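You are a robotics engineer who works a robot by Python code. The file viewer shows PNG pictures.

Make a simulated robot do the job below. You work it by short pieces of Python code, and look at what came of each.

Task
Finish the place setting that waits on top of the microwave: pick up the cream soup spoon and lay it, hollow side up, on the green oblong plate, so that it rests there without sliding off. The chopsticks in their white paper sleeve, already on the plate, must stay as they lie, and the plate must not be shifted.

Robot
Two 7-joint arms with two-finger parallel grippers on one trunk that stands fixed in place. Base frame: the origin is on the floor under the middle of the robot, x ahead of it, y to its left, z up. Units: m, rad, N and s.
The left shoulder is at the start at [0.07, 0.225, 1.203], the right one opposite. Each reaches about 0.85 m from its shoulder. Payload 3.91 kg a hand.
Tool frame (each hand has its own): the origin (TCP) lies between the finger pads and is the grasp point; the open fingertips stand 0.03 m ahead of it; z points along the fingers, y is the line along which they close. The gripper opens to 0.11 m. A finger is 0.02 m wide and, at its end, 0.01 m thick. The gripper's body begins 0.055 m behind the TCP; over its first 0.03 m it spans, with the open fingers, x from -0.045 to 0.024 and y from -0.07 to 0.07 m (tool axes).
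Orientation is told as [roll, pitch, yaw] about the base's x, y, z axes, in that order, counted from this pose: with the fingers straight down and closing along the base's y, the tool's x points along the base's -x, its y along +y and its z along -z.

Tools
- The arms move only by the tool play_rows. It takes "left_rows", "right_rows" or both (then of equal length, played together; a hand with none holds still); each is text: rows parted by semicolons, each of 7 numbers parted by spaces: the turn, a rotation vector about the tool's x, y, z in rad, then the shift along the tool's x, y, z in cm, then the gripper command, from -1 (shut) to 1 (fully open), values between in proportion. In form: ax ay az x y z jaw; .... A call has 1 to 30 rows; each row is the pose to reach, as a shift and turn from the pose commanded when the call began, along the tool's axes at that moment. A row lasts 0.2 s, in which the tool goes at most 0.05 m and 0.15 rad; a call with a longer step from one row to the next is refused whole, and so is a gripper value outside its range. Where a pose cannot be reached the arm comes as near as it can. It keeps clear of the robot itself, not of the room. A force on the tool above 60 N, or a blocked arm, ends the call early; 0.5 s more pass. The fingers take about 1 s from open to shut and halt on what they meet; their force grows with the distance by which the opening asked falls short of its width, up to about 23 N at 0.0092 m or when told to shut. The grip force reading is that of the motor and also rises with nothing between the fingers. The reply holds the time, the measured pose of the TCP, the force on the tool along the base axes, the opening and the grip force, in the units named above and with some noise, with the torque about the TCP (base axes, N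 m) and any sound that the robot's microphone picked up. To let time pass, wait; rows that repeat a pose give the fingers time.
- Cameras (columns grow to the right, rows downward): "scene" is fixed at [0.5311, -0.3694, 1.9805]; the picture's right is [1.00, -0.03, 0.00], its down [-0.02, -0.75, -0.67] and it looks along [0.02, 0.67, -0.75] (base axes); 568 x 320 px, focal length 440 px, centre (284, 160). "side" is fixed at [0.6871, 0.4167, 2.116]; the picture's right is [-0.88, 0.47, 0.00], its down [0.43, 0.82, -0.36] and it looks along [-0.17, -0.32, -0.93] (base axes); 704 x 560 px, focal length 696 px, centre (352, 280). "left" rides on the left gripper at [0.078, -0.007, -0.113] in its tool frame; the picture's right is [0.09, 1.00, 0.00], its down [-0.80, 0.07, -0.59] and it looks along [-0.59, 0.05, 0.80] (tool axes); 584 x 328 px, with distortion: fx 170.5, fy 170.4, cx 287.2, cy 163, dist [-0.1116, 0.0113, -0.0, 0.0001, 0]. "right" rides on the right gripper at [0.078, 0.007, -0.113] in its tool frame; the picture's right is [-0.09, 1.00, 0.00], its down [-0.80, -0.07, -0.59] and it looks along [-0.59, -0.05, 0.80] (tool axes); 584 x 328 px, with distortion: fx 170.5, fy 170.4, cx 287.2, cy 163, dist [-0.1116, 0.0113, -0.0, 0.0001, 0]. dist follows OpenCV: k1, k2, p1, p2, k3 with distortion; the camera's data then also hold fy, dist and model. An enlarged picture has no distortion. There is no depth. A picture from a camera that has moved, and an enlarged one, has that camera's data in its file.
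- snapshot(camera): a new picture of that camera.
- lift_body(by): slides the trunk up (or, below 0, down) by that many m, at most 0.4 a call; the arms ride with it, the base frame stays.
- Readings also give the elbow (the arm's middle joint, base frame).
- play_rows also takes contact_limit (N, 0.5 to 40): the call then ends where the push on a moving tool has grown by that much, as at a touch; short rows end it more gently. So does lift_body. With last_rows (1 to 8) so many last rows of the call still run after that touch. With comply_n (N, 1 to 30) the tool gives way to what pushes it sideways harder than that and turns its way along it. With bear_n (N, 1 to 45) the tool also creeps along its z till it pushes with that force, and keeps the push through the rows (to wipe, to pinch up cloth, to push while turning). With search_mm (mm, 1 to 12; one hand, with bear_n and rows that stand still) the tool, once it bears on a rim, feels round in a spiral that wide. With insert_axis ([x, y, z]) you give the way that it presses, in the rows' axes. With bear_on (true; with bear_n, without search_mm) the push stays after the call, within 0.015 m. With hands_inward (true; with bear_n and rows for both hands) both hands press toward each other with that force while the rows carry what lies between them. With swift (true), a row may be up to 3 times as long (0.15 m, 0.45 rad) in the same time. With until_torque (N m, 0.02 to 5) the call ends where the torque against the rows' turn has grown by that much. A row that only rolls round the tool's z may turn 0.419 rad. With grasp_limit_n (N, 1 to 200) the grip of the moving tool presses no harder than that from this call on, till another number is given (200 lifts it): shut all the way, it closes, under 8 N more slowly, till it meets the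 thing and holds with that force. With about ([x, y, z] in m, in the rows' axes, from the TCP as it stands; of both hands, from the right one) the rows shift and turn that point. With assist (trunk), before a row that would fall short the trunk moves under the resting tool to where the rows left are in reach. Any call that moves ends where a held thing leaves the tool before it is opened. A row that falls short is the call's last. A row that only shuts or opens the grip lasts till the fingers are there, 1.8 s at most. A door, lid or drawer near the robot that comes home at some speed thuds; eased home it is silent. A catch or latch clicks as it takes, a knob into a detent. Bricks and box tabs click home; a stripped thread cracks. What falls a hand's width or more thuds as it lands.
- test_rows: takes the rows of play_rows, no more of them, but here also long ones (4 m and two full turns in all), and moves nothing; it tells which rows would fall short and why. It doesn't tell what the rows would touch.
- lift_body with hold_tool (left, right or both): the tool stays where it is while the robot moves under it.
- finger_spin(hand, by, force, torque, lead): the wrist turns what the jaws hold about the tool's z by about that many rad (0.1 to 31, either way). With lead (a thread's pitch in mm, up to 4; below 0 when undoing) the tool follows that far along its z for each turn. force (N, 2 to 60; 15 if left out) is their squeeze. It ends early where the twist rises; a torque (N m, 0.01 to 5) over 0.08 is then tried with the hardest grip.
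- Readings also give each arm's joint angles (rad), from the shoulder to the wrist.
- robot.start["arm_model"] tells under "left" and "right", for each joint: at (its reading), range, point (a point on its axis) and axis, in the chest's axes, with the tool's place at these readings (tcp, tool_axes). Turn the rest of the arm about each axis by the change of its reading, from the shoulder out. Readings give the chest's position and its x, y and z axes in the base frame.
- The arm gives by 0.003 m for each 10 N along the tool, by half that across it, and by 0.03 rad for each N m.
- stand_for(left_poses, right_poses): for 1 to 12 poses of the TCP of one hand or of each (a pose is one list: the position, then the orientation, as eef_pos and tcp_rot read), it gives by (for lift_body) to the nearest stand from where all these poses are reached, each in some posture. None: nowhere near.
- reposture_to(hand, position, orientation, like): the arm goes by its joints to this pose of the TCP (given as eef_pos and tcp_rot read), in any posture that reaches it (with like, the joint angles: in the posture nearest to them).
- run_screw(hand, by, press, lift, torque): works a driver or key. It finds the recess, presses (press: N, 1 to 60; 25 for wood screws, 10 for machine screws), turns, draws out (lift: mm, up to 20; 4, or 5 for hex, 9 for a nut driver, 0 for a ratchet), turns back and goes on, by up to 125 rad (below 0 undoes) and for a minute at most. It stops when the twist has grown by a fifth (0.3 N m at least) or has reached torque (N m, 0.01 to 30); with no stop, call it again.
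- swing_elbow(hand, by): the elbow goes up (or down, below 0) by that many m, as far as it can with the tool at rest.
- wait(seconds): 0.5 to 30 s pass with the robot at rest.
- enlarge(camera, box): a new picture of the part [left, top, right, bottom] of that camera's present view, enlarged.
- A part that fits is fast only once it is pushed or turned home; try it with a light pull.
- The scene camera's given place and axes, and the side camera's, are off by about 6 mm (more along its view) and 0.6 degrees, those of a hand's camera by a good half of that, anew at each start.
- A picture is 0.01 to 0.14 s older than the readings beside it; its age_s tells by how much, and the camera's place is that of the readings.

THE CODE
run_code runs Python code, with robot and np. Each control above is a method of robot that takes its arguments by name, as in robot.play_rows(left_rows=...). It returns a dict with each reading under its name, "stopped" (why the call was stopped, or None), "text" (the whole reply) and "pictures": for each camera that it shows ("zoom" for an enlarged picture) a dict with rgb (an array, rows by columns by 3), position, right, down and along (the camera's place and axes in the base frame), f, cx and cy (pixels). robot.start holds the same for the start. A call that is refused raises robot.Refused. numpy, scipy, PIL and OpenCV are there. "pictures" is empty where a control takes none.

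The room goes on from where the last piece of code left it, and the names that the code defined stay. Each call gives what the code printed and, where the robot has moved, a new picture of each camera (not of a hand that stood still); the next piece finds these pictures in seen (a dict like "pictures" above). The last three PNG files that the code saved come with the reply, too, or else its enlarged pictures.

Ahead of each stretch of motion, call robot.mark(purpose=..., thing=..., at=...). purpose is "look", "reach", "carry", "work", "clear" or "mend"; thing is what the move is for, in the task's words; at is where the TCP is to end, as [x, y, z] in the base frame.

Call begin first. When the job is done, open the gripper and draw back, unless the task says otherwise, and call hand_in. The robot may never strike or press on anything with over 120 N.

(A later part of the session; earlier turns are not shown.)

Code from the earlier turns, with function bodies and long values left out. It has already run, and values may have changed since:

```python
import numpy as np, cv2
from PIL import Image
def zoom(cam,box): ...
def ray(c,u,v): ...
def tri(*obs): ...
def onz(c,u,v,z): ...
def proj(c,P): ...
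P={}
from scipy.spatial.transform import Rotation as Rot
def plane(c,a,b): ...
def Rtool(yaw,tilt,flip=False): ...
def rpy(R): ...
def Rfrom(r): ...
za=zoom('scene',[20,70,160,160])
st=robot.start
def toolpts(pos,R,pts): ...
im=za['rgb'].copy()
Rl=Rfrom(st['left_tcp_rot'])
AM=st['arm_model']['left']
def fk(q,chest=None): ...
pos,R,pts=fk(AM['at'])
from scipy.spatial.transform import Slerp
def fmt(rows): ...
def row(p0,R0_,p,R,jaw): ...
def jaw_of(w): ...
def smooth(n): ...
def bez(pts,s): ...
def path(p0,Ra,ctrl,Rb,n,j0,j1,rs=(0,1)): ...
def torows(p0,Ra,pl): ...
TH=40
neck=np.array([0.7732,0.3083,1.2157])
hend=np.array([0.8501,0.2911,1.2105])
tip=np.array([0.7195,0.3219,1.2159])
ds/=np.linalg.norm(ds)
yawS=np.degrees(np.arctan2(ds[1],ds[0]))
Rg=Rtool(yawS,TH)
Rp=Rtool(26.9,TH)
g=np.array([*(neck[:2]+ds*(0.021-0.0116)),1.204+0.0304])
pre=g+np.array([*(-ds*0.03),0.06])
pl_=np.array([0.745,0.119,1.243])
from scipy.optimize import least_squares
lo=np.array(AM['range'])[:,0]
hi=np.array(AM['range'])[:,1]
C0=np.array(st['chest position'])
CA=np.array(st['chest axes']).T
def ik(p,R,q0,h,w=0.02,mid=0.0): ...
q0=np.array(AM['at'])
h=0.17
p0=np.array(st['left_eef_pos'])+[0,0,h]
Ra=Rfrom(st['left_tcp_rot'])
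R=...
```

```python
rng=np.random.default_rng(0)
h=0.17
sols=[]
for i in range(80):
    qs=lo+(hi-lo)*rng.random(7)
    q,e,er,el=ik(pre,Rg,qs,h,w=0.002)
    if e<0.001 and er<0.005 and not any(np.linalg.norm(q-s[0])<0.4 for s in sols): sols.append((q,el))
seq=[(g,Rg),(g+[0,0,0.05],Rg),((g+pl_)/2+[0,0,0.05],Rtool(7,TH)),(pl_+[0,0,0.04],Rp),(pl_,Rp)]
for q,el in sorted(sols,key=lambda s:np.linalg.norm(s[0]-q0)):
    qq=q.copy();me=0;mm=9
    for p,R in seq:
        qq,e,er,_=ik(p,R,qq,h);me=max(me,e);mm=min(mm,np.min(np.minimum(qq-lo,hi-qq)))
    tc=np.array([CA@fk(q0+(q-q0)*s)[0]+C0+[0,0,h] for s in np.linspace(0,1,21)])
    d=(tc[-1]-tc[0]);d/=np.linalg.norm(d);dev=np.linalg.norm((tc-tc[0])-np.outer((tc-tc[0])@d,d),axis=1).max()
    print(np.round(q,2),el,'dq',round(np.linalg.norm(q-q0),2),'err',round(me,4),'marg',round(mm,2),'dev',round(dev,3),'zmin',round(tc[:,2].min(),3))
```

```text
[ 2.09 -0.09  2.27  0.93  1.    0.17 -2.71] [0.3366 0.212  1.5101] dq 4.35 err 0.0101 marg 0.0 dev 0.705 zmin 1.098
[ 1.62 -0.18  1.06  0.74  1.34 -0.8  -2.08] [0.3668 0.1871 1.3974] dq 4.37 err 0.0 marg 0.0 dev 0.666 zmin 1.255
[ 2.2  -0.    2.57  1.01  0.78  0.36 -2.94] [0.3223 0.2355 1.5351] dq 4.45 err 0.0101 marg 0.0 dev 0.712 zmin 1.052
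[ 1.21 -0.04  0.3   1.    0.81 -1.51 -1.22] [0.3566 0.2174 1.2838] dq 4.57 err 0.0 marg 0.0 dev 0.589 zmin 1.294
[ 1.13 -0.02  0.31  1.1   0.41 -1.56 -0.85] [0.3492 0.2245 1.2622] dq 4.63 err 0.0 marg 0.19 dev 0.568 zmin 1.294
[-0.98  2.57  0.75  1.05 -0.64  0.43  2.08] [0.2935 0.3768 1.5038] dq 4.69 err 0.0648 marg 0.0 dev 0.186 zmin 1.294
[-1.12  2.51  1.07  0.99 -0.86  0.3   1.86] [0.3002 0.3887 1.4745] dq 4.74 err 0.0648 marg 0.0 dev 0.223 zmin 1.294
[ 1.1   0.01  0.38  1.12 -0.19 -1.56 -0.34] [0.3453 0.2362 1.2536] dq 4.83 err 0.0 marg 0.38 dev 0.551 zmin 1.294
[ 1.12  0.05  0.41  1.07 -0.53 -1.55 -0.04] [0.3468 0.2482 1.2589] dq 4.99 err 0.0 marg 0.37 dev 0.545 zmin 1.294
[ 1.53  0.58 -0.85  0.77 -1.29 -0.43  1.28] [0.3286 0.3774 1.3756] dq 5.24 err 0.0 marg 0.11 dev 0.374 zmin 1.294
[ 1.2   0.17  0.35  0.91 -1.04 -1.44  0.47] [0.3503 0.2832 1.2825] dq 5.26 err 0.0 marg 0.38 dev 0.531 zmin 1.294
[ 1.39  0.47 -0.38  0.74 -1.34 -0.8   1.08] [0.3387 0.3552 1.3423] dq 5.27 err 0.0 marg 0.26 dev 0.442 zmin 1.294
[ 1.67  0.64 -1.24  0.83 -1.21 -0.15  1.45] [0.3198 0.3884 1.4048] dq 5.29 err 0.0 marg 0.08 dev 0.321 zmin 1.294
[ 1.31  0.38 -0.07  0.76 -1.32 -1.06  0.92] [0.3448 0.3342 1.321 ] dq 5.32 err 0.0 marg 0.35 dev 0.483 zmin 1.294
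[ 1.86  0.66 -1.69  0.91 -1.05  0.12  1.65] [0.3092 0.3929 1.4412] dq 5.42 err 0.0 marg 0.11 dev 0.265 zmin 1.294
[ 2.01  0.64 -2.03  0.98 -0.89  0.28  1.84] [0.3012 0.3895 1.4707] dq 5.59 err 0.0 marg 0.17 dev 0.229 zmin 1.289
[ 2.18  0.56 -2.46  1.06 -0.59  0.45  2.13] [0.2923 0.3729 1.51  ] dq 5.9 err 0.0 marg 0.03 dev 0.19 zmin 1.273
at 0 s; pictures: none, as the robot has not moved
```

```python
def evalpath(q,h):
    F=[fk(q0+(q-q0)*s) for s in np.linspace(0,1,31)]
    tc=np.array([CA@f[0]+C0+[0,0,h] for f in F])
    d=(tc[-1]-tc[0]);d/=np.linalg.norm(d);dev=np.linalg.norm((tc-tc[0])-np.outer((tc-tc[0])@d,d),axis=1).max()
    L=np.linalg.norm(np.diff(tc,axis=0),axis=1).sum()
    A=sum(Rot.from_matrix(a[1].T@b[1]).magnitude() for a,b in zip(F[:-1],F[1:]))
    return dev,L,A,tc
res=[]
for flip in (False,True):
  for h in (0.12,0.18):
    Rg_=Rtool(yawS,TH,flip);Rp_=Rtool(26.9,TH,flip)
    via=g+np.array([*(-ds*0.06),0.10])
    seq=[(pre,Rg_),(g,Rg_),(g+[0,0,0.05],Rg_),((g+pl_)/2+[0,0,0.05],Rtool(7,TH,flip)),(pl_+[0,0,0.04],Rp_),(pl_,Rp_)]
    sols=[]
    for i in range(70):
        qs=lo+(hi-lo)*rng.random(7); qs[0]=1.5+rng.random();qs[1]=0.6;qs[2]=-1-1.5*rng.random()
        q,e,er,el=ik(via,Rg_,qs,h,w=0.002)
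        if e<0.001 and er<0.005 and not any(np.linalg.norm(q-s[0])<0.3 for s in sols): sols.append((q,el))
    print('flip',flip,'h',h,via)
    for q,el in sorted(sols,key=lambda s:s[0][2]):
        qq=q.copy();me=0;mm=9
        for p,R in seq:
            qq,e,er,_=ik(p,R,qq,h);me=max(me,e);mm=min(mm,np.min(np.minimum(qq-lo,hi-qq)))
        dev,L,A,tc=evalpath(q,h)
        print(np.round(q,2),el,'err %.4f marg %.2f dev %.3f L %.2f A %.2f zmin %.3f zmax %.3f'%(me,mm,dev,L,A,tc[:,2].min(),tc[:,2].max()),np.round(qq,2))
```

```text
89 [ 1.93 -0.05 -1.98  0.61 -1.31 -0.08  2.68]
[ 1.98  0.66 -1.57  0.87 -1.28  0.09  1.6 ] [0.2979 0.3928 1.423 ] err 0.0000 marg 0.06 dev 0.267 L 0.85 A 6.30 zmin 1.333 zmax 1.621 [ 1.85 -0.02 -1.69  0.55 -1.37 -0.34  2.55]
[ 1.89  0.65 -1.34  0.82 -1.36 -0.07  1.51] [0.3067 0.3898 1.406 ] err 0.0000 marg 0.05 dev 0.296 L 0.91 A 6.29 zmin 1.334 zmax 1.644 [ 1.79 -0.01 -1.49  0.53 -1.39 -0.54  2.47]
[ 1.76  0.6  -0.97  0.75 -1.46 -0.34  1.39] [0.3197 0.3808 1.3818] err 0.0001 marg 0.06 dev 0.347 L 1.03 A 6.29 zmin 1.334 zmax 1.685 [ 1.68  0.01 -1.1   0.53 -1.39 -0.91  2.31]
[ 1.36  0.08  0.07  0.97  1.08 -1.76 -1.36] [0.366  0.2493 1.2792] err 0.0000 marg 0.00 dev 0.583 L 1.76 A 6.50 zmin 1.333 zmax 1.802 [ 1.4  -0.4  -0.05  0.54  1.38 -1.03 -0.62]
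[ 1.46  0.06  0.08  0.81  1.38 -1.71 -1.66] [0.3692 0.2452 1.3095] err 0.0000 marg 0.00 dev 0.602 L 1.83 A 6.57 zmin 1.324 zmax 1.792 [ 1.4  -0.4  -0.05  0.54  1.38 -1.03 -0.62]
[ 1.26  0.06  0.17  1.12  0.6  -1.76 -0.94] [0.3608 0.246  1.251 ] err 0.0000 marg 0.14 dev 0.562 L 1.69 A 6.43 zmin 1.334 zmax 1.813 [ 1.32 -0.25 -0.46  0.67  1.25 -1.41 -0.36]
[ 1.24  0.05  0.23  1.16  0.36 -1.75 -0.75] [0.3591 0.2433 1.2439] err 0.0000 marg 0.27 dev 0.556 L 1.66 A 6.41 zmin 1.334 zmax 1.817 [ 1.26 -0.13 -0.62  0.83  0.98 -1.57 -0.04]
[ 1.23  0.03  0.32  1.18 -0.   -1.75 -0.47] [0.3583 0.2399 1.2404] err 0.0000 marg 0.33 dev 0.550 L 1.64 A 6.39 zmin 1.334 zmax 1.825 [ 1.2  -0.04 -0.62  0.98  0.57 -1.63  0.34]
[ 1.46  0.18  0.49  0.75 -1.47 -1.66  0.82] [0.3633 0.2869 1.308 ] err 0.0000 marg 0.26 dev 0.558 L 1.63 A 6.56 zmin 1.334 zmax 1.845 [ 1.22  0.   -0.44  0.98 -0.54 -1.64  1.28]
flip False h 0.18 [0.724  0.3199 1.3344]
[ 2.29  0.65 -2.42  1.19 -0.69  0.42  2.08] [0.2659 0.3949 1.534 ] err 0.0000 marg 0.05 dev 0.181 L 0.81 A 6.46 zmin 1.319 zmax 1.610 [ 1.95 -0.06 -2.3   0.8  -1.11  0.11  2.95]
[ 2.11  0.73 -2.04  1.12 -0.95  0.27  1.86] [0.2765 0.411  1.4962] err 0.0000 marg 0.19 dev 0.213 L 0.79 A 6.33 zmin 1.331 zmax 1.634 [ 1.86 -0.   -2.01  0.72 -1.23 -0.13  2.77]
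[ 1.93  0.75 -1.68  1.05 -1.12  0.1   1.7 ] [0.2875 0.4158 1.4626] err 0.0000 marg 0.12 dev 0.247 L 0.82 A 6.26 zmin 1.334 zmax 1.659 [ 1.76  0.03 -1.74  0.67 -1.3  -0.38  2.63]
[ 1.78  0.75 -1.37  1.   -1.24 -0.07  1.58] [0.2973 0.4139 1.4353] err 0.0000 marg 0.09 dev 0.279 L 0.88 A 6.22 zmin 1.334 zmax 1.684 [ 1.68  0.06 -1.48  0.65 -1.33 -0.61  2.51]
[ 1.63  0.7  -1.03  0.95 -1.35 -0.28  1.46] [0.3086 0.4057 1.4065] err 0.0000 marg 0.09 dev 0.317 L 0.96 A 6.21 zmin 1.334 zmax 1.716 [ 1.57  0.07 -1.17  0.65 -1.32 -0.89  2.36]
[ 1.46  0.59 -0.57  0.88 -1.47 -0.62  1.31] [0.3249 0.3831 1.3706] err 0.0000 marg 0.15 dev 0.378 L 1.11 A 6.23 zmin 1.334 zmax 1.766 [ 1.35  0.06 -0.7   0.77 -1.16 -1.34  2.  ]
[ 1.23  0.03  0.15  1.05  1.14 -1.67 -1.46] [0.3589 0.2358 1.3018] err 0.0000 marg 0.00 dev 0.574 L 1.75 A 6.49 zmin 1.334 zmax 1.850 [ 1.23 -0.4  -0.07  0.66  1.31 -0.98 -0.56]
[ 1.31  0.01  0.19  0.94  1.36 -1.62 -1.7 ] [0.3643 0.2313 1.3238] err 0.0000 marg 0.00 dev 0.588 L 1.80 A 6.54 zmin 1.330 zmax 1.842 [ 1.23 -0.4  -0.07  0.66  1.31 -0.98 -0.56]
[ 1.13  0.02  0.22  1.2   0.63 -1.69 -1.01] [0.3489 0.2346 1.2719] err 0.0000 marg 0.07 dev 0.551 L 1.67 A 6.40 zmin 1.334 zmax 1.861 [ 1.2  -0.33 -0.26  0.69  1.27 -1.15 -0.44]
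[ 1.1   0.01  0.29  1.25  0.29 -1.69 -0.73] [0.3451 0.2322 1.2628] err 0.0000 marg 0.26 dev 0.540 L 1.63 A 6.36 zmin 1.334 zmax 1.867 [ 1.13 -0.14 -0.58  0.86  0.99 -1.45 -0.05]
[ 1.09 -0.    0.36  1.26 -0.03 -1.69 -0.48] [0.3442 0.2309 1.2605] err 0.0000 marg 0.36 dev 0.533 L 1.61 A 6.34 zmin 1.334 zmax 1.872 [ 1.09 -0.04 -0.63  0.99  0.63 -1.54  0.32]
[-0.77  2.57  0.52  1.22 -0.51  0.49  2.23] [0.2617 0.3799 1.5544] err 0.0660 marg 0.00 dev 0.156 L 0.67 A 5.88 zmin 1.334 zmax 1.563 [-1.15  2.57  1.14  1.5  -0.89 -0.29  2.81]
flip True h 0.12 [0.724  0.3199 1.3344]
[ 2.41  0.54 -2.57  1.11 -0.63  0.59 -0.97] [0.2579 0.3692 1.5073] err 0.0000 marg 0.02 dev 0.170 L 0.82 A 4.25 zmin 1.295 zmax 1.545 [ 2.09 -0.13 -2.47  0.78 -1.07  0.34 -0.15]
[ 2.28  0.62 -2.24  1.03 -0.92  0.46 -1.21] [0.2706 0.3855 1.478 ] err 0.0000 marg 0.20 dev 0.196 L 0.79 A 4.16 zmin 1.315 zmax 1.565 [ 2.   -0.08 -2.22  0.69 -1.22  0.13 -0.32]
[ 2.09  0.66 -1.82  0.93 -1.17  0.24 -1.44] [0.2879 0.3932 1.4424] err 0.0000 marg 0.09 dev 0.238 L 0.80 A 4.15 zmin 1.329 zmax 1.598 [ 1.91 -0.04 -1.89  0.59 -1.33 -0.15 -0.5 ]
[ 1.93  0.65 -1.44  0.84 -1.32  0.01 -1.59] [0.3026 0.3916 1.4137] err 0.0000 marg 0.06 dev 0.282 L 0.88 A 4.22 zmin 1.334 zmax 1.633 [ 1.82 -0.01 -1.58  0.54 -1.38 -0.45 -0.63]
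[ 1.79  0.61 -1.05  0.77 -1.44 -0.28 -1.72] [0.3169 0.3833 1.3867] err 0.0001 marg 0.06 dev 0.336 L 1.00 A 4.39 zmin 1.334 zmax 1.676 [ 1.71  0.01 -1.19  0.52 -1.4  -0.82 -0.79]
[ 1.46  0.06  0.08  0.81  1.38 -1.71  1.48] [0.3692 0.2453 1.3093] err 0.0000 marg 0.00 dev 0.602 L 1.83 A 6.92 zmin 1.324 zmax 1.792 [ 1.4  -0.4  -0.05  0.54  1.38 -1.03  2.52]
[ 1.32  0.07  0.09  1.02  0.94 -1.76  1.91] [0.3643 0.249  1.2685] err 0.0000 marg 0.02 dev 0.576 L 1.73 A 7.26 zmin 1.334 zmax 1.806 [ 1.39 -0.38 -0.13  0.55  1.37 -1.1   2.56]
[ 1.26  0.06  0.18  1.13  0.53 -1.76  2.25] [0.3602 0.2453 1.2485] err 0.0000 marg 0.14 dev 0.560 L 1.68 A 7.50 zmin 1.334 zmax 1.814 [ 1.3  -0.21 -0.53  0.71  1.19 -1.47  2.87]
[ 1.24  0.02  0.39  1.17 -0.23 -1.75  2.86] [0.3589 0.2391 1.2425] err 0.0000 marg 0.00 dev 0.548 L 1.63 A 7.88 zmin 1.334 zmax 1.829 [ 1.27 -0.16 -0.59  0.79  1.07 -1.54  3.  ]
[ 1.46  0.18  0.49  0.75 -1.47 -1.66 -2.32] [0.3634 0.2868 1.3079] err 0.0000 marg 0.26 dev 0.558 L 1.63 A 5.80 zmin 1.334 zmax 1.845 [ 1.22  0.   -0.44  0.99 -0.54 -1.64 -1.86]
[ 1.3   0.03  0.51  1.08 -0.76 -1.76 -3.  ] [0.3627 0.2446 1.2592] err 0.0000 marg 0.00 dev 0.550 L 1.63 A 6.00 zmin 1.334 zmax 1.839 [ 1.18  0.01 -0.5   1.04 -0.15 -1.65 -2.2 ]
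flip True h 0.18 [0.724  0.3199 1.3344]
[ 2.35  0.6  -2.57  1.21 -0.56  0.47 -0.95] [0.2626 0.3844 1.549 ] err 0.0000 marg 0.02 dev 0.169 L 0.82 A 4.23 zmin 1.311 zmax 1.602 [ 1.99 -0.09 -2.42  0.83 -1.05  0.2  -0.11]
[ 2.22  0.69 -2.26  1.16 -0.81  0.36 -1.16] [0.2699 0.4032 1.5185] err 0.0000 marg 0.25 dev 0.193 L 0.79 A 4.14 zmin 1.326 zmax 1.619 [ 1.91 -0.03 -2.19  0.77 -1.17  0.02 -0.27]
[ 2.04  0.74 -1.89  1.09 -1.03  0.2  -1.35] [0.281  0.4142 1.4819] err 0.0000 marg 0.15 dev 0.227 L 0.80 A 4.09 zmin 1.334 zmax 1.644 [ 1.82  0.01 -1.9   0.7  -1.26 -0.23 -0.43]
[ 1.88  0.76 -1.58  1.04 -1.16  0.05 -1.49] [0.2906 0.4159 1.4536] err 0.0000 marg 0.11 dev 0.257 L 0.83 A 4.10 zmin 1.334 zmax 1.667 [ 1.74  0.04 -1.65  0.66 -1.31 -0.45 -0.55]
[ 1.67  0.72 -1.14  0.97 -1.32 -0.21 -1.65] [0.305  0.409  1.4152] err 0.0000 marg 0.08 dev 0.305 L 0.94 A 4.21 zmin 1.334 zmax 1.706 [ 1.61  0.07 -1.27  0.64 -1.33 -0.8  -0.73]
[ 1.53  0.65 -0.79  0.92 -1.41 -0.45 -1.76] [0.3168 0.3958 1.3872] err 0.0000 marg 0.12 dev 0.347 L 1.03 A 4.37 zmin 1.334 zmax 1.741 [ 1.47  0.07 -0.93  0.68 -1.28 -1.11 -0.92]
[ 1.22  0.03  0.15  1.06  1.11 -1.67  1.71] [0.3581 0.236  1.2991] err 0.0000 marg 0.00 dev 0.572 L 1.74 A 7.11 zmin 1.334 zmax 1.851 [ 1.23 -0.4  -0.07  0.66  1.31 -0.98  2.58]
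[ 1.15  0.02  0.19  1.17  0.77 -1.69  2.02] [0.3511 0.2356 1.2779] err 0.0000 marg 0.02 dev 0.556 L 1.69 A 7.34 zmin 1.334 zmax 1.859 [ 1.22 -0.38 -0.13  0.67  1.3  -1.03  2.61]
[ 1.12  0.01  0.24  1.22  0.53 -1.69  2.22] [0.3474 0.2339 1.2683] err 0.0000 marg 0.12 dev 0.547 L 1.66 A 7.48 zmin 1.334 zmax 1.863 [ 1.18 -0.28 -0.37  0.73  1.23 -1.25  2.78]
[ 1.36 -0.02  0.26  0.88  1.47 -1.54  1.31] [0.367  0.2251 1.3388] err 0.0000 marg 0.00 dev 0.598 L 1.84 A 6.77 zmin 1.326 zmax 1.836 [ 1.23 -0.4  -0.07  0.66  1.31 -0.98  2.58]
[ 1.29  0.18  0.44  0.88 -1.47 -1.55 -2.32] [0.3563 0.2877 1.3179] err 0.0000 marg 0.29 dev 0.522 L 1.53 A 5.52 zmin 1.334 zmax 1.881 [ 1.12  0.05 -0.53  1.03 -0.46 -1.56 -1.87]
[ 1.16  0.02  0.52  1.16 -0.79 -1.69 -3.  ] [0.3507 0.2404 1.2775] err 0.0000 marg 0.00 dev 0.531 L 1.58 A 5.84 zmin 1.334 zmax 1.884 [ 1.08  0.04 -0.56  1.07 -0.09 -1.57 -2.19]
at 0 s; pictures: none, as the robot has not moved
```

```python
h=0.18
Rg=Rtool(yawS,TH,True);Rp=Rtool(26.9,TH,True)
via=g+np.array([*(-ds*0.05),0.09])
qv,e,er,el=ik(via,Rg,np.array([2.27,0.66,-2.38,1.15,-0.72,0.4,-1.08]),h,w=0.01)
print(via,qv,e,er,rpy(Rg),Rfrom(rpy(Rg))-Rg)
print(evalpath(qv,h)[:3])
for s in np.linspace(0,1,16):
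    p,R,pts=fk(q0+(qv-q0)*s);o=C0+[0,0,h]
    print('%.2f'%s,'tcp',CA@p+o,'z',R[:,2],'elbow',CA@pts[3]+o,'wrist',CA@pts[5]+o)
print(robot.stand_for(left_poses=[list(x)+list(rpy(R)) for x,R in [(via,Rg),(g,Rg),(pl_,Rp),(pl_+[0,0,0.04],Rp)]])['text'])
```

```text
[0.7337 0.3176 1.3244] [ 2.2314  0.6333 -2.3742  1.1383 -0.6997  0.41   -1.0832] 3.0966167394960563e-07 1.1790404305580537e-06 [0.     0.6981 2.91  ] [[-0.  0.  0.]
 [ 0.  0.  0.]
 [ 0.  0.  0.]]
(np.float64(0.1879983349220998), np.float64(0.8157833789565367), 4.183093218754162)
0.00 tcp [0.2325 0.1974 1.5549] z [ 0.0041 -0.001  -1.    ] elbow [-0.0167  0.3865  1.6211] wrist [0.2322 0.1978 1.7449]
0.07 tcp [0.2416 0.2269 1.5777] z [ 0.0482 -0.3118 -0.9489] elbow [-0.0311  0.42    1.588 ] wrist [0.2329 0.2863 1.758 ]
0.13 tcp [0.2566 0.262  1.597 ] z [ 0.1109 -0.5831 -0.8048] elbow [-0.0368  0.4499  1.5514] wrist [0.2359 0.3729 1.7498]
0.20 tcp [0.2791 0.3012 1.6093] z [ 0.1723 -0.7843 -0.596 ] elbow [-0.0331  0.4753  1.5135] wrist [0.2466 0.4504 1.7224]
0.27 tcp [0.3106 0.3404 1.6116] z [ 0.2236 -0.9046 -0.3629] elbow [-0.0202  0.4959  1.4769] wrist [0.2684 0.5123 1.6804]
0.33 tcp [0.3524 0.3733 1.6025] z [ 0.2664 -0.9528 -0.1459] elbow [0.0013 0.5112 1.444 ] wrist [0.3019 0.5544 1.6301]
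0.40 tcp [0.4038 0.3937 1.5827] z [ 0.3072 -0.9514  0.0237] elbow [0.03   0.5209 1.4168] wrist [0.3454 0.5745 1.5781]
0.47 tcp [0.4616 0.397  1.5541] z [ 0.3509 -0.9278  0.1272] elbow [0.0641 0.5251 1.3971] wrist [0.3949 0.5732 1.5298]
0.53 tcp [0.521  0.3818 1.519 ] z [ 0.3972 -0.9041  0.1574] elbow [0.1014 0.5238 1.3859] wrist [0.4455 0.5535 1.489 ]
0.60 tcp [0.5764 0.3513 1.4795] z [ 0.4411 -0.89    0.1155] elbow [0.1396 0.5172 1.3839] wrist [0.4925 0.5204 1.4575]
0.67 tcp [0.6232 0.3128 1.4371] z [ 0.4768 -0.879   0.0084] elbow [0.1765 0.5057 1.3909] wrist [0.5326 0.4798 1.4355]
0.73 tcp [0.6596 0.2764 1.3939] z [ 0.5027 -0.8511 -0.1511] elbow [0.2098 0.4898 1.4063] wrist [0.5641 0.4382 1.4226]
0.80 tcp [0.6866 0.2527 1.3535] z [ 0.5237 -0.7801 -0.3422] elbow [0.2376 0.4698 1.4291] wrist [0.5872 0.401  1.4186]
0.87 tcp [0.7069 0.2501 1.3224] z [ 0.5486 -0.6429 -0.5345] elbow [0.2585 0.4464 1.4576] wrist [0.6028 0.3723 1.424 ]
0.93 tcp [0.7227 0.2724 1.3094] z [ 0.5841 -0.429  -0.6891] elbow [0.2714 0.42   1.4901] wrist [0.6119 0.354  1.4404]
1.00 tcp [0.7337 0.3176 1.3244] z [ 0.6272 -0.147  -0.7649] elbow [0.2758 0.3912 1.5247] wrist [0.6147 0.3457 1.4699]
by: 0.2
at 0 s; pictures: scene, side
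```

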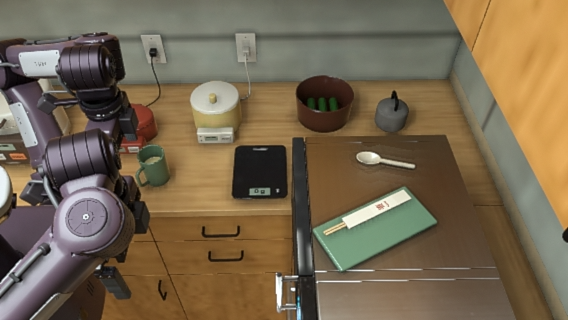

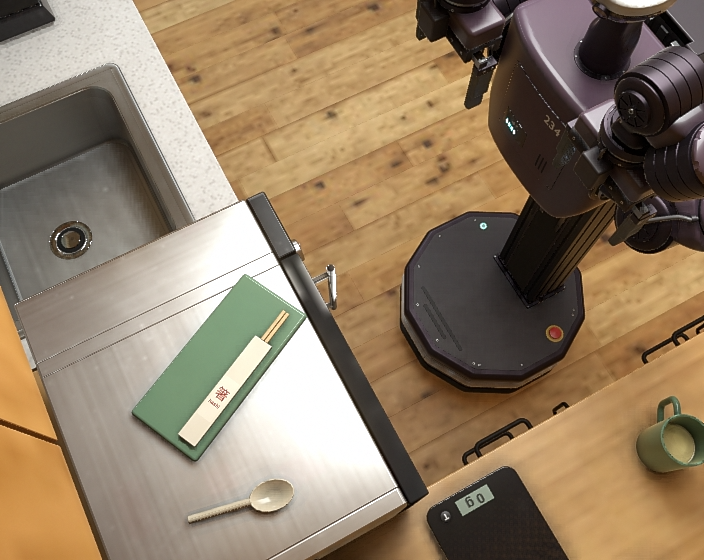

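```python
def geom(TH,zs=1.204,clear=0.001):
    t=np.radians(TH)
    fwd=0.03*np.sin(t)-0.01*np.cos(t); up=0.03*np.cos(t)+0.01*np.sin(t)
    return fwd,up
dp=np.array([np.cos(np.radians(26.9)),np.sin(np.radians(26.9))]);npl=np.array([dp[1],-dp[0]])
cen=np.mean([P[k][:2] for k in 'ABCD'],axis=0)
strip=((P['s3'][:2]+P['s4'][:2])@npl/2+(P['C'][:2]+P['D'][:2])@npl/2)/2
sc=cen+npl*(strip-cen@npl);print('plate centre',cen,'strip centre',sc, 'strip width',(P['C'][:2]+P['D'][:2])@npl/2-(P['s3'][:2]+P['s4'][:2])@npl/2)
smid=((tip+hend)/2)[:2]
for TH in (45,48,50,53):
    fwd,up=geom(TH)
    g=np.array([*(neck[:2]+ds*(0.022-fwd)),1.204+up+0.001])
    pl_=np.array([*(sc+dp*((g[:2]-smid)@ds)),g[2]+0.009])
    Rg=Rtool(yawS,TH,True);Rp=Rtool(26.9,TH,True)
    via=g+np.array([*(-ds*0.06),0.09]);pre=g+np.array([*(-ds*0.02),0.04])
    print(TH,g,pl_,robot.stand_for(left_poses=[list(x)+list(rpy(R)) for x,R in [(via,Rg),(g,Rg),(g+[0,0,0.04],Rg),(pl_,Rp),(pl_+[0,0,0.04],Rp)]])['text'])
    for h in (0,):
      for j3 in (-2.45,-2.2,-1.9):
        qv,e,er,el=ik(via,Rg,np.array([2.4,0.55,j3,1.1,-0.8,0.4,-1.1]),h,w=0.01)
        qq=qv.copy();me=0;mm=9;Q=[]
        for p,R in [(pre,Rg),(g,Rg),(g+[0,0,0.04],Rg),((g+pl_)/2+[0,0,0.04],Rtool(7,TH,True)),(pl_+[0,0,0.04],Rp),(pl_,Rp)]:
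            qq,e,er,_=ik(p,R,qq,h);me=max(me,e);mm=min(mm,np.min(np.minimum(qq-lo,hi-qq)));Q.append(qq)
        dev,L,A,tc=evalpath(qv,h)
        W=np.array([CA@fk(q0+(qv-q0)*s)[2][5]+C0+[0,0,h] for s in np.linspace(0,1,31)])
        print('  ',np.round(qv,2),'err %.4f marg %.2f dev %.3f zmin %.3f'%(me,mm,dev,tc[:,2].min()),'wrist ymax',W[W[:,1].argmax()],np.round(Q[1],2),np.round(Q[-1],2))
```

```text
plate centre [0.7336 0.1304] strip centre [0.7419 0.1142] strip width 0.06905063904491837
45 [0.7808 0.3065 1.2333] [0.7385 0.1124 1.2423] by: 0.2
   [ 2.45  0.48 -2.43  0.88 -0.83  0.7  -1.12] err 0.0022 marg 0.00 dev 0.185 zmin 1.259 wrist ymax [0.3752 0.6008 1.3818] [ 2.2   0.42 -2.4   0.76 -0.68  0.62 -1.08] [ 2.18 -0.21 -2.43  0.55 -1.24  0.41 -0.36]
   [ 2.42  0.49 -2.35  0.85 -0.91  0.66 -1.19] err 0.0022 marg 0.00 dev 0.192 zmin 1.265 wrist ymax [0.3703 0.6063 1.3876] [ 2.18  0.43 -2.32  0.74 -0.75  0.59 -1.15] [ 2.18 -0.21 -2.43  0.55 -1.25  0.41 -0.36]
   [ 2.37  0.5  -2.24  0.8  -1.01  0.61 -1.28] err 0.0022 marg 0.00 dev 0.202 zmin 1.272 wrist ymax [0.3639 0.6133 1.3951] [ 2.14  0.43 -2.22  0.69 -0.83  0.55 -1.24] [ 2.18 -0.21 -2.43  0.54 -1.25  0.41 -0.36]
48 [0.7794 0.3068 1.2325] [0.7372 0.1118 1.2415] by: 0.2
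   [ 2.47  0.55 -2.39  0.97 -0.8   0.6  -1.11] err 0.0001 marg 0.03 dev 0.183 zmin 1.274 wrist ymax [0.3623 0.5934 1.3946] [ 2.22  0.49 -2.36  0.86 -0.65  0.52 -1.07] [ 2.24 -0.18 -2.45  0.71 -1.18  0.36 -0.24]
   [ 2.43  0.56 -2.29  0.95 -0.88  0.56 -1.18] err 0.0001 marg 0.07 dev 0.190 zmin 1.281 wrist ymax [0.3562 0.5984 1.4017] [ 2.19  0.5  -2.27  0.84 -0.72  0.49 -1.14] [ 2.22 -0.17 -2.4   0.69 -1.21  0.32 -0.28]
   [ 2.38  0.58 -2.17  0.91 -0.98  0.5  -1.27] err 0.0001 marg 0.13 dev 0.201 zmin 1.289 wrist ymax [0.3484 0.6044 1.4112] [ 2.15  0.51 -2.15  0.8  -0.81  0.44 -1.24] [ 2.2  -0.16 -2.34  0.66 -1.24  0.27 -0.32]
50 [0.7785 0.307  1.2319] [0.7363 0.1113 1.2409] by: 0.2
   [ 2.48  0.59 -2.37  1.03 -0.78  0.55 -1.1 ] err 0.0000 marg 0.14 dev 0.181 zmin 1.282 wrist ymax [0.3548 0.5886 1.4012] [ 2.23  0.53 -2.34  0.92 -0.62  0.47 -1.07] [ 2.23 -0.15 -2.37  0.75 -1.21  0.24 -0.25]
   [ 2.44  0.61 -2.27  1.   -0.86  0.51 -1.17] err 0.0000 marg 0.18 dev 0.189 zmin 1.288 wrist ymax [0.3482 0.5931 1.4089] [ 2.2   0.54 -2.25  0.9  -0.69  0.44 -1.14] [ 2.21 -0.13 -2.3   0.72 -1.25  0.18 -0.3 ]
   [ 2.38  0.63 -2.14  0.97 -0.96  0.45 -1.26] err 0.0001 marg 0.13 dev 0.200 zmin 1.296 wrist ymax [0.3657 0.5985 1.4002] [ 2.15  0.56 -2.13  0.87 -0.78  0.39 -1.23] [ 2.18 -0.11 -2.19  0.68 -1.3   0.09 -0.36]
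53 [0.7772 0.3074 1.231 ] [0.7351 0.1107 1.24  ] by: 0.2
   [ 2.49  0.65 -2.35  1.11 -0.74  0.47 -1.09] err 0.0000 marg 0.21 dev 0.178 zmin 1.290 wrist ymax [0.3449 0.5818 1.4089] [ 2.24  0.58 -2.33  1.   -0.57  0.39 -1.06] [ 2.24 -0.11 -2.31  0.82 -1.22  0.12 -0.23]
   [ 2.44  0.67 -2.24  1.09 -0.82  0.43 -1.15] err 0.0000 marg 0.17 dev 0.187 zmin 1.297 wrist ymax [0.3378 0.5855 1.4172] [ 2.21  0.6  -2.23  0.98 -0.64  0.36 -1.13] [ 2.21 -0.09 -2.22  0.79 -1.26  0.05 -0.28]
   [ 2.38  0.69 -2.1   1.06 -0.92  0.37 -1.24] err 0.0000 marg 0.13 dev 0.197 zmin 1.304 wrist ymax [0.3537 0.5908 1.4099] [ 2.15  0.62 -2.1   0.96 -0.73  0.32 -1.22] [ 2.17 -0.07 -2.12  0.76 -1.31 -0.05 -0.34]
at 0 s; pictures: scene, side
```

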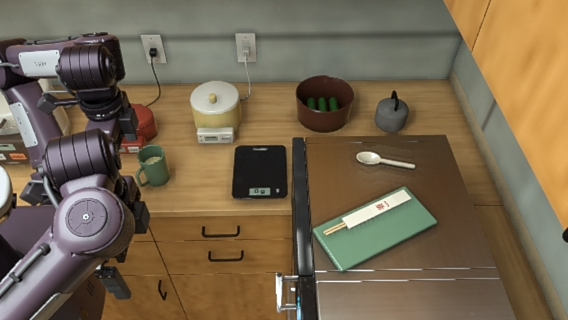

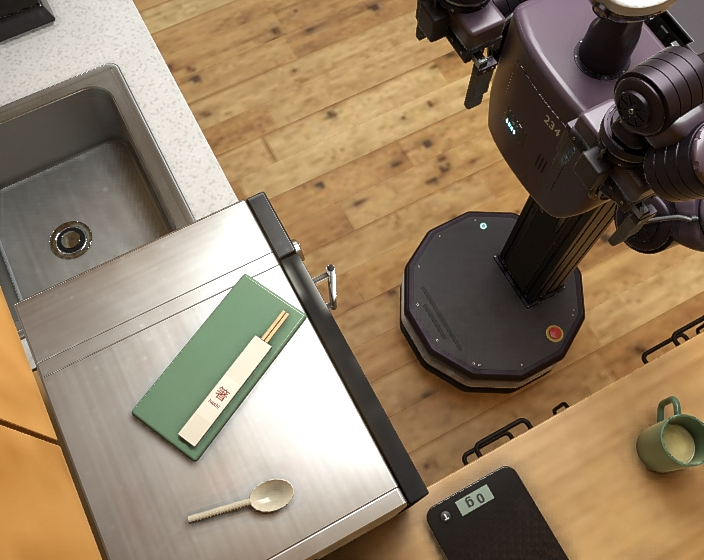

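```python
def poses(TH):
    fwd,up=geom(TH)
    g=np.array([*(neck[:2]+ds*(0.022-fwd)),1.204+up+0.001])
    pl_=np.array([*(sc+dp*((g[:2]-smid)@ds)),g[2]+0.009])
    return g,pl_,Rtool(yawS,TH,True),Rtool(26.9,TH,True)
for TH in (45,50):
    g,pl_,Rg,Rp=poses(TH)
    via=g+np.array([*(-ds*0.06),0.09])
    for n,x,R in [('via',via,Rg),('g',g,Rg),('g+',g+[0,0,0.04],Rg),('pl',pl_,Rp),('pl+',pl_+[0,0,0.04],Rp)]:
        print(TH,n,[robot.stand_for(left_poses=[list(x-[0,0,hh])+list(rpy(R))])['text'] for hh in (0,0.05,0.1)])
HP=np.array([[x,y,z] for x in(-0.01,0.01) for y in(-0.066,0.066) for z in (0.03,)]+[[x,y,z] for x in(-0.045,0.03) for y in(-0.075,0.075) for z in (-0.055,-0.11)]+[[x,y,z] for x in(0.07,0.105) for y in(-0.025,0.012) for z in (-0.1,-0.14)])
def clearance(qv,h):
    lowz=9;hiy=[]
    for s in np.linspace(0,1,41):
        p,R,pts=fk(q0+(qv-q0)*s);o=C0+[0,0,h]
        X=(CA@(p+HP@R.T).T).T+o
        for a,b in((3,4),(4,5),(5,6)):
            for t in np.linspace(0,1,5):
                c=CA@(pts[a]*(1-t)+pts[b]*t)+o
                X=np.vstack([X,c+0.065*np.array([[0,0,-1],[0.7,0,-0.7],[0,-0.7,-0.7],[0,1,0],[0,0.7,0.7],[0,0,1]])])
        m=(X[:,0]>0.54)&(X[:,1]<0.44)
        if m.any(): lowz=min(lowz,X[m,2].min())
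        m=X[:,2]>1.52
        if m.any(): hiy.append(X[m,1].max())
    return round(lowz,3),round(max(hiy),3)
for TH in (45,50):
  g,pl_,Rg,Rp=poses(TH)
  for h in (0,0.06,0.1,0.15):
    for back,upz in ((0.06,0.09),(0.09,0.11),(0.14,0.12)):
        via=g+np.array([*(-ds*back),upz])
        qv,e,er,el=ik(via,Rg,np.array([2.4,0.6,-2.35,1.1,-0.8,0.4,-1.1]),h,w=0.01)
        print(TH,h,back,upz,np.round(qv,2),'low z over microwave, ymax above 1.52:',clearance(qv,h),'dev %.3f'%evalpath(qv,h)[0])
```

```text
45 via ['by: 0.2', 'by: 0.2', 'by: 0.1']
45 g ['by: 0.1', 'by: 0.1', 'by: 0.0']
45 g+ ['by: 0.2', 'by: 0.1', 'by: 0.1']
45 pl ['by: 0.1', 'by: 0.1', 'by: 0.0']
45 pl+ ['by: 0.2', 'by: 0.1', 'by: 0.1']
50 via ['by: 0.2', 'by: 0.1', 'by: 0.1']
50 g ['by: 0.1', 'by: 0.1', 'by: 0.0']
50 g+ ['by: 0.2', 'by: 0.1', 'by: 0.1']
50 pl ['by: 0.1', 'by: 0.1', 'by: 0.0']
50 pl+ ['by: 0.2', 'by: 0.1', 'by: 0.1']
45 0 0.06 0.09 [ 2.44  0.48 -2.4   0.87 -0.86  0.68 -1.15] low z over microwave, ymax above 1.52: (np.float64(1.215), np.float64(0.609)) dev 0.188
45 0 0.09 0.11 [ 2.53  0.54 -2.39  0.96 -0.93  0.67 -1.17] low z over microwave, ymax above 1.52: (np.float64(1.246), np.float64(0.6)) dev 0.178
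45 0 0.14 0.12 [ 2.67  0.67 -2.37  1.16 -1.02  0.6  -1.19] low z over microwave, ymax above 1.52: (np.float64(1.28), np.float64(0.596)) dev 0.163
45 0.06 0.06 0.09 [ 2.4   0.61 -2.34  1.07 -0.81  0.51 -1.12] low z over microwave, ymax above 1.52: (np.float64(1.251), np.float64(0.628)) dev 0.183
45 0.06 0.09 0.11 [ 2.5   0.67 -2.35  1.17 -0.87  0.5  -1.13] low z over microwave, ymax above 1.52: (np.float64(1.278), np.float64(0.619)) dev 0.173
45 0.06 0.14 0.12 [ 2.64  0.8  -2.35  1.35 -0.96  0.45 -1.15] low z over microwave, ymax above 1.52: (np.float64(1.303), np.float64(0.607)) dev 0.159
45 0.1 0.06 0.09 [ 2.36  0.67 -2.34  1.16 -0.76  0.42 -1.1 ] low z over microwave, ymax above 1.52: (np.float64(1.265), np.float64(0.632)) dev 0.182
45 0.1 0.09 0.11 [ 2.46  0.74 -2.35  1.27 -0.82  0.41 -1.11] low z over microwave, ymax above 1.52: (np.float64(1.291), np.float64(0.628)) dev 0.172
45 0.1 0.14 0.12 [ 2.61  0.87 -2.36  1.45 -0.91  0.37 -1.13] low z over microwave, ymax above 1.52: (np.float64(1.311), np.float64(0.615)) dev 0.158
45 0.15 0.06 0.09 [ 2.3   0.72 -2.35  1.25 -0.69  0.33 -1.09] low z over microwave, ymax above 1.52: (np.float64(1.276), np.float64(0.632)) dev 0.182
45 0.15 0.09 0.11 [ 2.41  0.8  -2.36  1.36 -0.75  0.32 -1.1 ] low z over microwave, ymax above 1.52: (np.float64(1.301), np.float64(0.622)) dev 0.172
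45 0.15 0.14 0.12 [ 2.56  0.94 -2.39  1.55 -0.84  0.27 -1.11] low z over microwave, ymax above 1.52: (np.float64(1.318), np.float64(0.608)) dev 0.158
50 0 0.06 0.09 [ 2.46  0.6  -2.33  1.02 -0.82  0.53 -1.13] low z over microwave, ymax above 1.52: (np.float64(1.243), np.float64(0.607)) dev 0.184
50 0 0.09 0.11 [ 2.55  0.65 -2.33  1.11 -0.88  0.53 -1.14] low z over microwave, ymax above 1.52: (np.float64(1.27), np.float64(0.599)) dev 0.174
50 0 0.14 0.12 [ 2.69  0.78 -2.33  1.29 -0.97  0.48 -1.16] low z over microwave, ymax above 1.52: (np.float64(1.296), np.float64(0.594)) dev 0.160
50 0.06 0.06 0.09 [ 2.42  0.7  -2.32  1.19 -0.74  0.39 -1.1 ] low z over microwave, ymax above 1.52: (np.float64(1.267), np.float64(0.621)) dev 0.180
50 0.06 0.09 0.11 [ 2.51  0.76 -2.32  1.28 -0.81  0.39 -1.11] low z over microwave, ymax above 1.52: (np.float64(1.292), np.float64(0.613)) dev 0.171
50 0.06 0.14 0.12 [ 2.66  0.89 -2.34  1.45 -0.9   0.35 -1.13] low z over microwave, ymax above 1.52: (np.float64(1.312), np.float64(0.606)) dev 0.158
50 0.1 0.06 0.09 [ 2.38  0.75 -2.33  1.27 -0.69  0.32 -1.09] low z over microwave, ymax above 1.52: (np.float64(1.276), np.float64(0.627)) dev 0.179
50 0.1 0.09 0.11 [ 2.48  0.82 -2.34  1.37 -0.75  0.31 -1.1 ] low z over microwave, ymax above 1.52: (np.float64(1.3), np.float64(0.619)) dev 0.170
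50 0.1 0.14 0.12 [ 2.62  0.96 -2.35  1.54 -0.85  0.27 -1.12] low z over microwave, ymax above 1.52: (np.float64(1.318), np.float64(0.608)) dev 0.158
50 0.15 0.06 0.09 [ 2.32  0.8  -2.34  1.35 -0.61  0.23 -1.08] low z over microwave, ymax above 1.52: (np.float64(1.284), np.float64(0.624)) dev 0.180
50 0.15 0.09 0.11 [ 2.42  0.88 -2.36  1.45 -0.68  0.22 -1.09] low z over microwave, ymax above 1.52: (np.float64(1.307), np.float64(0.615)) dev 0.170
50 0.15 0.14 0.12 [ 2.57  1.02 -2.38  1.63 -0.78  0.18 -1.12] low z over microwave, ymax above 1.52: (np.float64(1.323), np.float64(0.603)) dev 0.159
at 0 s; pictures: scene, side
```

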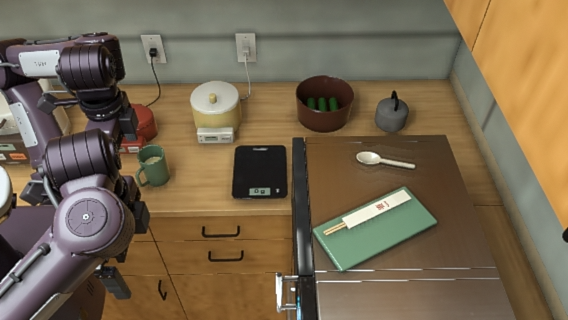

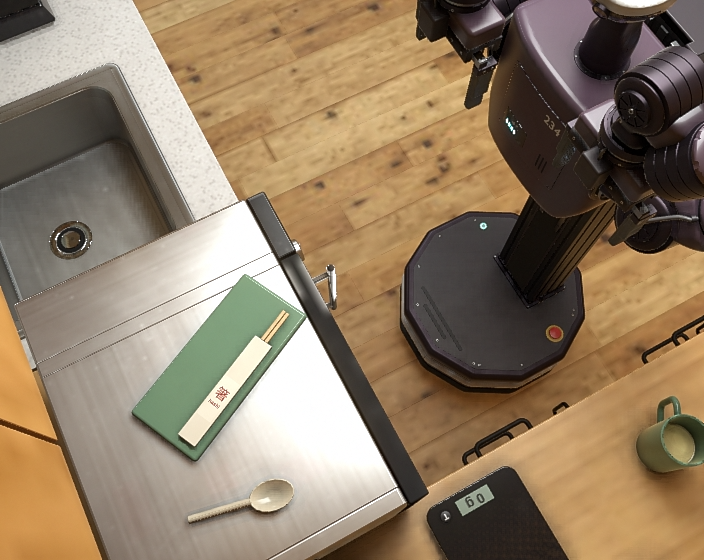

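```python
TH=42
g,pl_,Rg,Rp=poses(TH)
for h in (0.12,0.18):
  for via in ([0.62,0.3,1.36],[0.56,0.28,1.36],[0.56,0.22,1.36],[0.5,0.25,1.36],[0.5,0.2,1.36],[0.45,0.22,1.38]):
    for j3 in (-2.5,-2.2):
        qv,e,er,el=ik(np.array(via),Rg,np.array([2.5,0.9,j3,1.6,-0.8,0.2,-1.1]),h,w=0.01)
        dev,L,A,tc=evalpath(qv,h)
        print(h,via,np.round(qv,2),'e %.3f'%e,[float(x) for x in clearance(qv,h)],'dev %.3f L %.2f A %.2f'%(dev,L,A))
p0=np.array(st['left_eef_pos']);Ra=Rfrom(st['left_tcp_rot'])
for TH in (42,50):
  g,pl_,Rg,Rp=poses(TH)
  for hh in (0,0.1,0.18):
    print(TH,hh,robot.test_rows(left_rows=fmt([row(p0,Ra,g+[0,0,0.04-hh],Rg,1)]))['text'])
```

```text
0.12 [0.62, 0.3, 1.36] [ 2.66  0.84 -2.39  1.59 -0.93  0.35 -1.01] e 0.000 [1.319, 0.595] dev 0.149 L 0.67 A 4.05
0.12 [0.62, 0.3, 1.36] [ 2.58  0.89 -2.24  1.57 -1.02  0.3  -1.06] e 0.000 [1.322, 0.597] dev 0.158 L 0.66 A 4.01
0.12 [0.56, 0.28, 1.36] [ 2.8   0.96 -2.37  1.83 -1.03  0.29 -0.92] e 0.000 [1.325, 0.572] dev 0.133 L 0.61 A 3.99
0.12 [0.56, 0.28, 1.36] [ 2.69  1.01 -2.21  1.82 -1.13  0.24 -0.96] e 0.000 [1.328, 0.572] dev 0.141 L 0.59 A 3.94
0.12 [0.56, 0.22, 1.36] [ 2.75  0.84 -2.29  1.87 -1.    0.27 -0.75] e 0.000 [1.323, 0.561] dev 0.131 L 0.61 A 4.06
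0.12 [0.56, 0.22, 1.36] [ 2.65  0.88 -2.16  1.86 -1.09  0.22 -0.79] e 0.000 [1.325, 0.562] dev 0.138 L 0.59 A 4.02
0.12 [0.5, 0.25, 1.36] [ 2.92  1.04 -2.32  2.06 -1.14  0.27 -0.78] e 0.000 [1.342, 0.551] dev 0.115 L 0.54 A 3.93
0.12 [0.5, 0.25, 1.36] [ 2.79  1.09 -2.15  2.05 -1.23  0.23 -0.81] e 0.000 [1.342, 0.549] dev 0.119 L 0.52 A 3.88
0.12 [0.5, 0.2, 1.36] [ 2.87  0.91 -2.25  2.08 -1.08  0.27 -0.62] e 0.000 [1.339, 0.541] dev 0.109 L 0.55 A 4.00
0.12 [0.5, 0.2, 1.36] [ 2.75  0.95 -2.11  2.07 -1.17  0.23 -0.65] e 0.000 [1.341, 0.54] dev 0.114 L 0.53 A 3.95
0.12 [0.45, 0.22, 1.38] [ 2.97  1.05 -2.16  2.18 -1.26  0.34 -0.65] e 0.000 [9.0, 0.533] dev 0.098 L 0.48 A 3.87
0.12 [0.45, 0.22, 1.38] [ 2.88  1.07 -2.06  2.17 -1.31  0.32 -0.66] e 0.000 [9.0, 0.531] dev 0.100 L 0.46 A 3.84
0.18 [0.62, 0.3, 1.36] [ 2.6   0.92 -2.42  1.69 -0.85  0.23 -0.99] e 0.000 [1.325, 0.59] dev 0.149 L 0.68 A 4.04
0.18 [0.62, 0.3, 1.36] [ 2.5   0.97 -2.27  1.68 -0.94  0.18 -1.04] e 0.000 [1.328, 0.59] dev 0.158 L 0.67 A 3.99
0.18 [0.56, 0.28, 1.36] [ 2.74  1.04 -2.42  1.94 -0.96  0.16 -0.92] e 0.000 [1.329, 0.569] dev 0.134 L 0.62 A 3.98
0.18 [0.56, 0.28, 1.36] [ 2.62  1.09 -2.25  1.93 -1.05  0.12 -0.95] e 0.000 [1.33, 0.57] dev 0.141 L 0.60 A 3.93
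0.18 [0.56, 0.22, 1.36] [ 2.67  0.89 -2.34  1.97 -0.92  0.13 -0.73] e 0.000 [1.327, 0.561] dev 0.129 L 0.63 A 4.06
0.18 [0.56, 0.22, 1.36] [ 2.57  0.94 -2.2   1.96 -1.01  0.09 -0.77] e 0.000 [1.328, 0.56] dev 0.136 L 0.61 A 4.01
0.18 [0.5, 0.25, 1.36] [ 2.85  1.12 -2.38  2.17 -1.07  0.12 -0.78] e 0.000 [1.344, 0.552] dev 0.114 L 0.55 A 3.92
0.18 [0.5, 0.25, 1.36] [ 2.71  1.17 -2.2   2.16 -1.16  0.09 -0.8 ] e 0.000 [1.344, 0.55] dev 0.119 L 0.53 A 3.87
0.18 [0.5, 0.2, 1.36] [ 2.79  0.96 -2.31  2.19 -1.01  0.11 -0.6 ] e 0.000 [1.342, 0.546] dev 0.107 L 0.57 A 4.01
0.18 [0.5, 0.2, 1.36] [ 2.67  1.01 -2.17  2.18 -1.1   0.08 -0.62] e 0.000 [1.343, 0.543] dev 0.112 L 0.54 A 3.96
0.18 [0.45, 0.22, 1.38] [ 2.96  1.12 -2.29  2.31 -1.17  0.2  -0.61] e 0.000 [9.0, 0.553] dev 0.094 L 0.50 A 3.88
0.18 [0.45, 0.22, 1.38] [ 2.81  1.16 -2.12  2.31 -1.25  0.17 -0.63] e 0.000 [9.0, 0.547] dev 0.093 L 0.47 A 3.83
42 0 left hand would fall short: row 1 (row 1: joint 5, 6 at its end (1 is at the shoulder); short by 0.463 m and 2.374 rad; another posture of the arm reaches the last pose; with assist the robot looks for a place from which the rows are in reach)
42 0.1 left hand would fall short: row 1 (row 1: joint 5, 6 at its end (1 is at the shoulder); short by 0.511 m and 2.513 rad; another posture of the arm reaches the last pose; with assist the robot looks for a place from which the rows are in reach)
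42 0.18 left hand would fall short: row 1 (row 1: joint 5, 6 at its end (1 is at the shoulder); short by 0.551 m and 2.566 rad; another posture of the arm reaches the last pose; with assist the robot looks for a place from which the rows are in reach)
50 0 left hand would fall short: row 1 (row 1: joint 2, 5 at its end (1 is at the shoulder); short by 0.469 m and 2.443 rad; another posture of the arm reaches the last pose; with assist the robot looks for a place from which the rows are in reach)
50 0.1 left hand would fall short: row 1 (row 1: joint 5, 6 at its end (1 is at the shoulder); short by 0.511 m and 2.548 rad; another posture of the arm reaches the last pose; with assist the robot looks for a place from which the rows are in reach)
50 0.18 left hand would fall short: row 1 (row 1: joint 5, 6 at its end (1 is at the shoulder); short by 0.55 m and 2.566 rad; another posture of the arm reaches the last pose; with assist the robot looks for a place from which the rows are in reach)
at 0 s; pictures: scene, side
```

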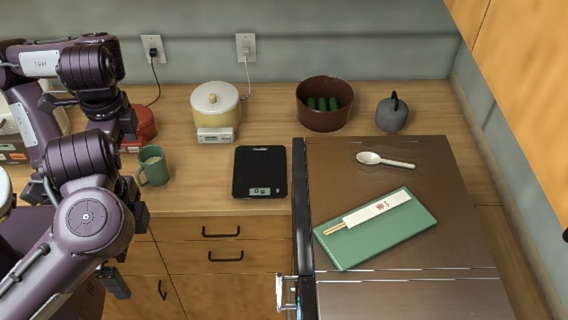

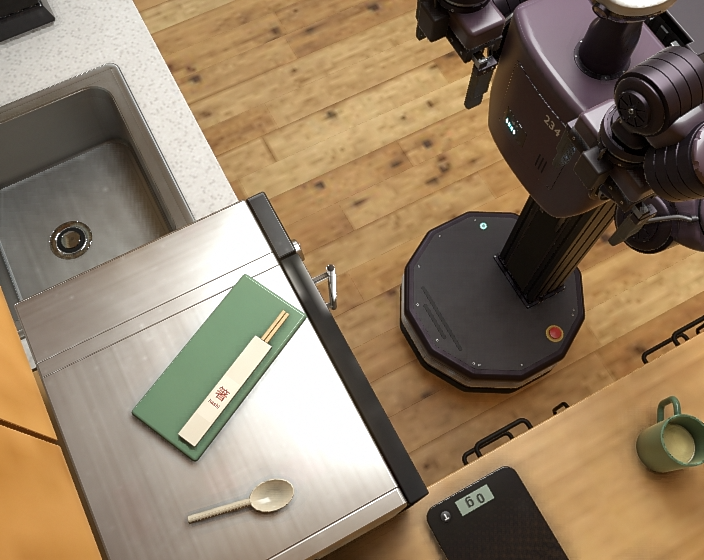

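```python
TH=43;h=0.13
g,pl_,Rg,Rp=poses(TH)
via=np.array([0.56,0.27,1.36])
qv,e,er,el=ik(via,Rg,np.array([2.5,0.9,-2.4,1.6,-0.8,0.2,-1.1]),h,w=0.01)
qq=qv.copy();ok=True
for p,R in [((via+g)/2+[0,0,0.02],Rg),(g+[-0.02,0,0.05],Rg),(g,Rg),(g+[0,0,0.04],Rg),((g+pl_)/2+[0,0,0.04],Rtool(7,TH,True)),(pl_+[0,0,0.04],Rp),(pl_,Rp)]:
    qq,e,er,_=ik(p,R,qq,h);print(np.round(qq,2),round(e,4));ok&=e<0.001
print(qv,clearance(qv,h),ok)
def show(r): print(r['text'])
if ok:
    robot.mark(purpose='reach',thing='cream soup spoon',at=[float(x) for x in g])
    r=robot.lift_body(by=h);show(r)
    r=robot.reposture_to(hand='left',position=[float(x) for x in via],orientation=[float(x) for x in rpy(Rg)],like=[float(x) for x in qv]);show(r)
```

```text
[ 2.44  0.79 -2.34  1.49 -0.8   0.26 -1.01] 0.0
[ 2.17  0.57 -2.35  1.02 -0.65  0.42 -1.07] 0.0
[ 2.05  0.53 -2.35  0.94 -0.56  0.4  -1.07] 0.0
[ 2.1   0.5  -2.36  0.89 -0.62  0.47 -1.07] 0.0
[ 2.16  0.32 -2.28  1.06 -0.88  0.15 -0.61] 0.0
[ 2.09 -0.09 -2.27  0.76 -1.21  0.16 -0.26] 0.0
[ 2.04 -0.06 -2.27  0.83 -1.17  0.09 -0.2 ] 0.0
[ 2.7513  0.9887 -2.3125  1.8719 -1.0378  0.2291 -0.9015] (np.float64(1.328), np.float64(0.569)) True
t: 2.1
left_eef_pos: [0.2348, 0.1985, 1.5043]
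left_tcp_rot: [-0.005, 0.0, 0.0]
left_force: [-0.5, 0.3, 0.0]
left_torque: [0.0, 0.01, 0.01]
left_grip_width: 0.11
left_gripper_force: 0.1
left_joint angles: [0.422, 2.55, 0.342, 1.929, 0.929, 2.011, -1.674]
left_elbow: [-0.0154, 0.3856, 1.5727]
right_eef_pos: [0.3058, -0.0297, 1.5401]
right_tcp_rot: [-0.002, 0.003, -0.001]
right_force: [-1.0, -0.5, -0.1]
right_torque: [-0.01, 0.0, -0.01]
right_grip_width: 0.1099
right_gripper_force: 0.2
right_joint angles: [2.916, 0.312, -2.161, 1.449, 0.979, 2.009, -1.239]
right_elbow: [0.1465, -0.2976, 1.6147]
trunk travel left (down, up): [-0.828, 0.112]
chest position: [0.0017, 0.0014, 1.3334]
chest axes: [[1.0, 0.0, -0.0018], [0.0, 1.0, -0.0007], [0.0018, 0.0007, 1.0]]
t: 7.9
left_eef_pos: [0.5605, 0.2712, 1.3606]
left_tcp_rot: [0.001, 0.752, 2.914]
left_force: [0.6, -0.6, -0.2]
left_torque: [0.03, -0.06, 0.02]
left_grip_width: 0.11
left_gripper_force: 0.0
left_joint angles: [2.672, 1.033, -2.183, 1.88, -1.119, 0.192, -0.92]
left_elbow: [0.1569, 0.4738, 1.4754]
right_eef_pos: [0.3062, -0.0296, 1.5399]
right_tcp_rot: [-0.002, 0.003, -0.001]
right_force: [0.0, 0.2, 0.7]
right_torque: [0.0, 0.02, 0.01]
right_grip_width: 0.1099
right_gripper_force: 0.0
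right_joint angles: [2.92, 0.316, -2.159, 1.454, 0.979, 2.009, -1.237]
right_elbow: [0.1456, -0.302, 1.615]
trunk travel left (down, up): [-0.828, 0.112]
chest position: [0.0038, 0.0019, 1.3325]
chest axes: [[1.0, 0.0, -0.003], [0.0, 1.0, -0.0012], [0.003, 0.0012, 1.0]]
at 8 s; pictures: scene, right, left, side
```

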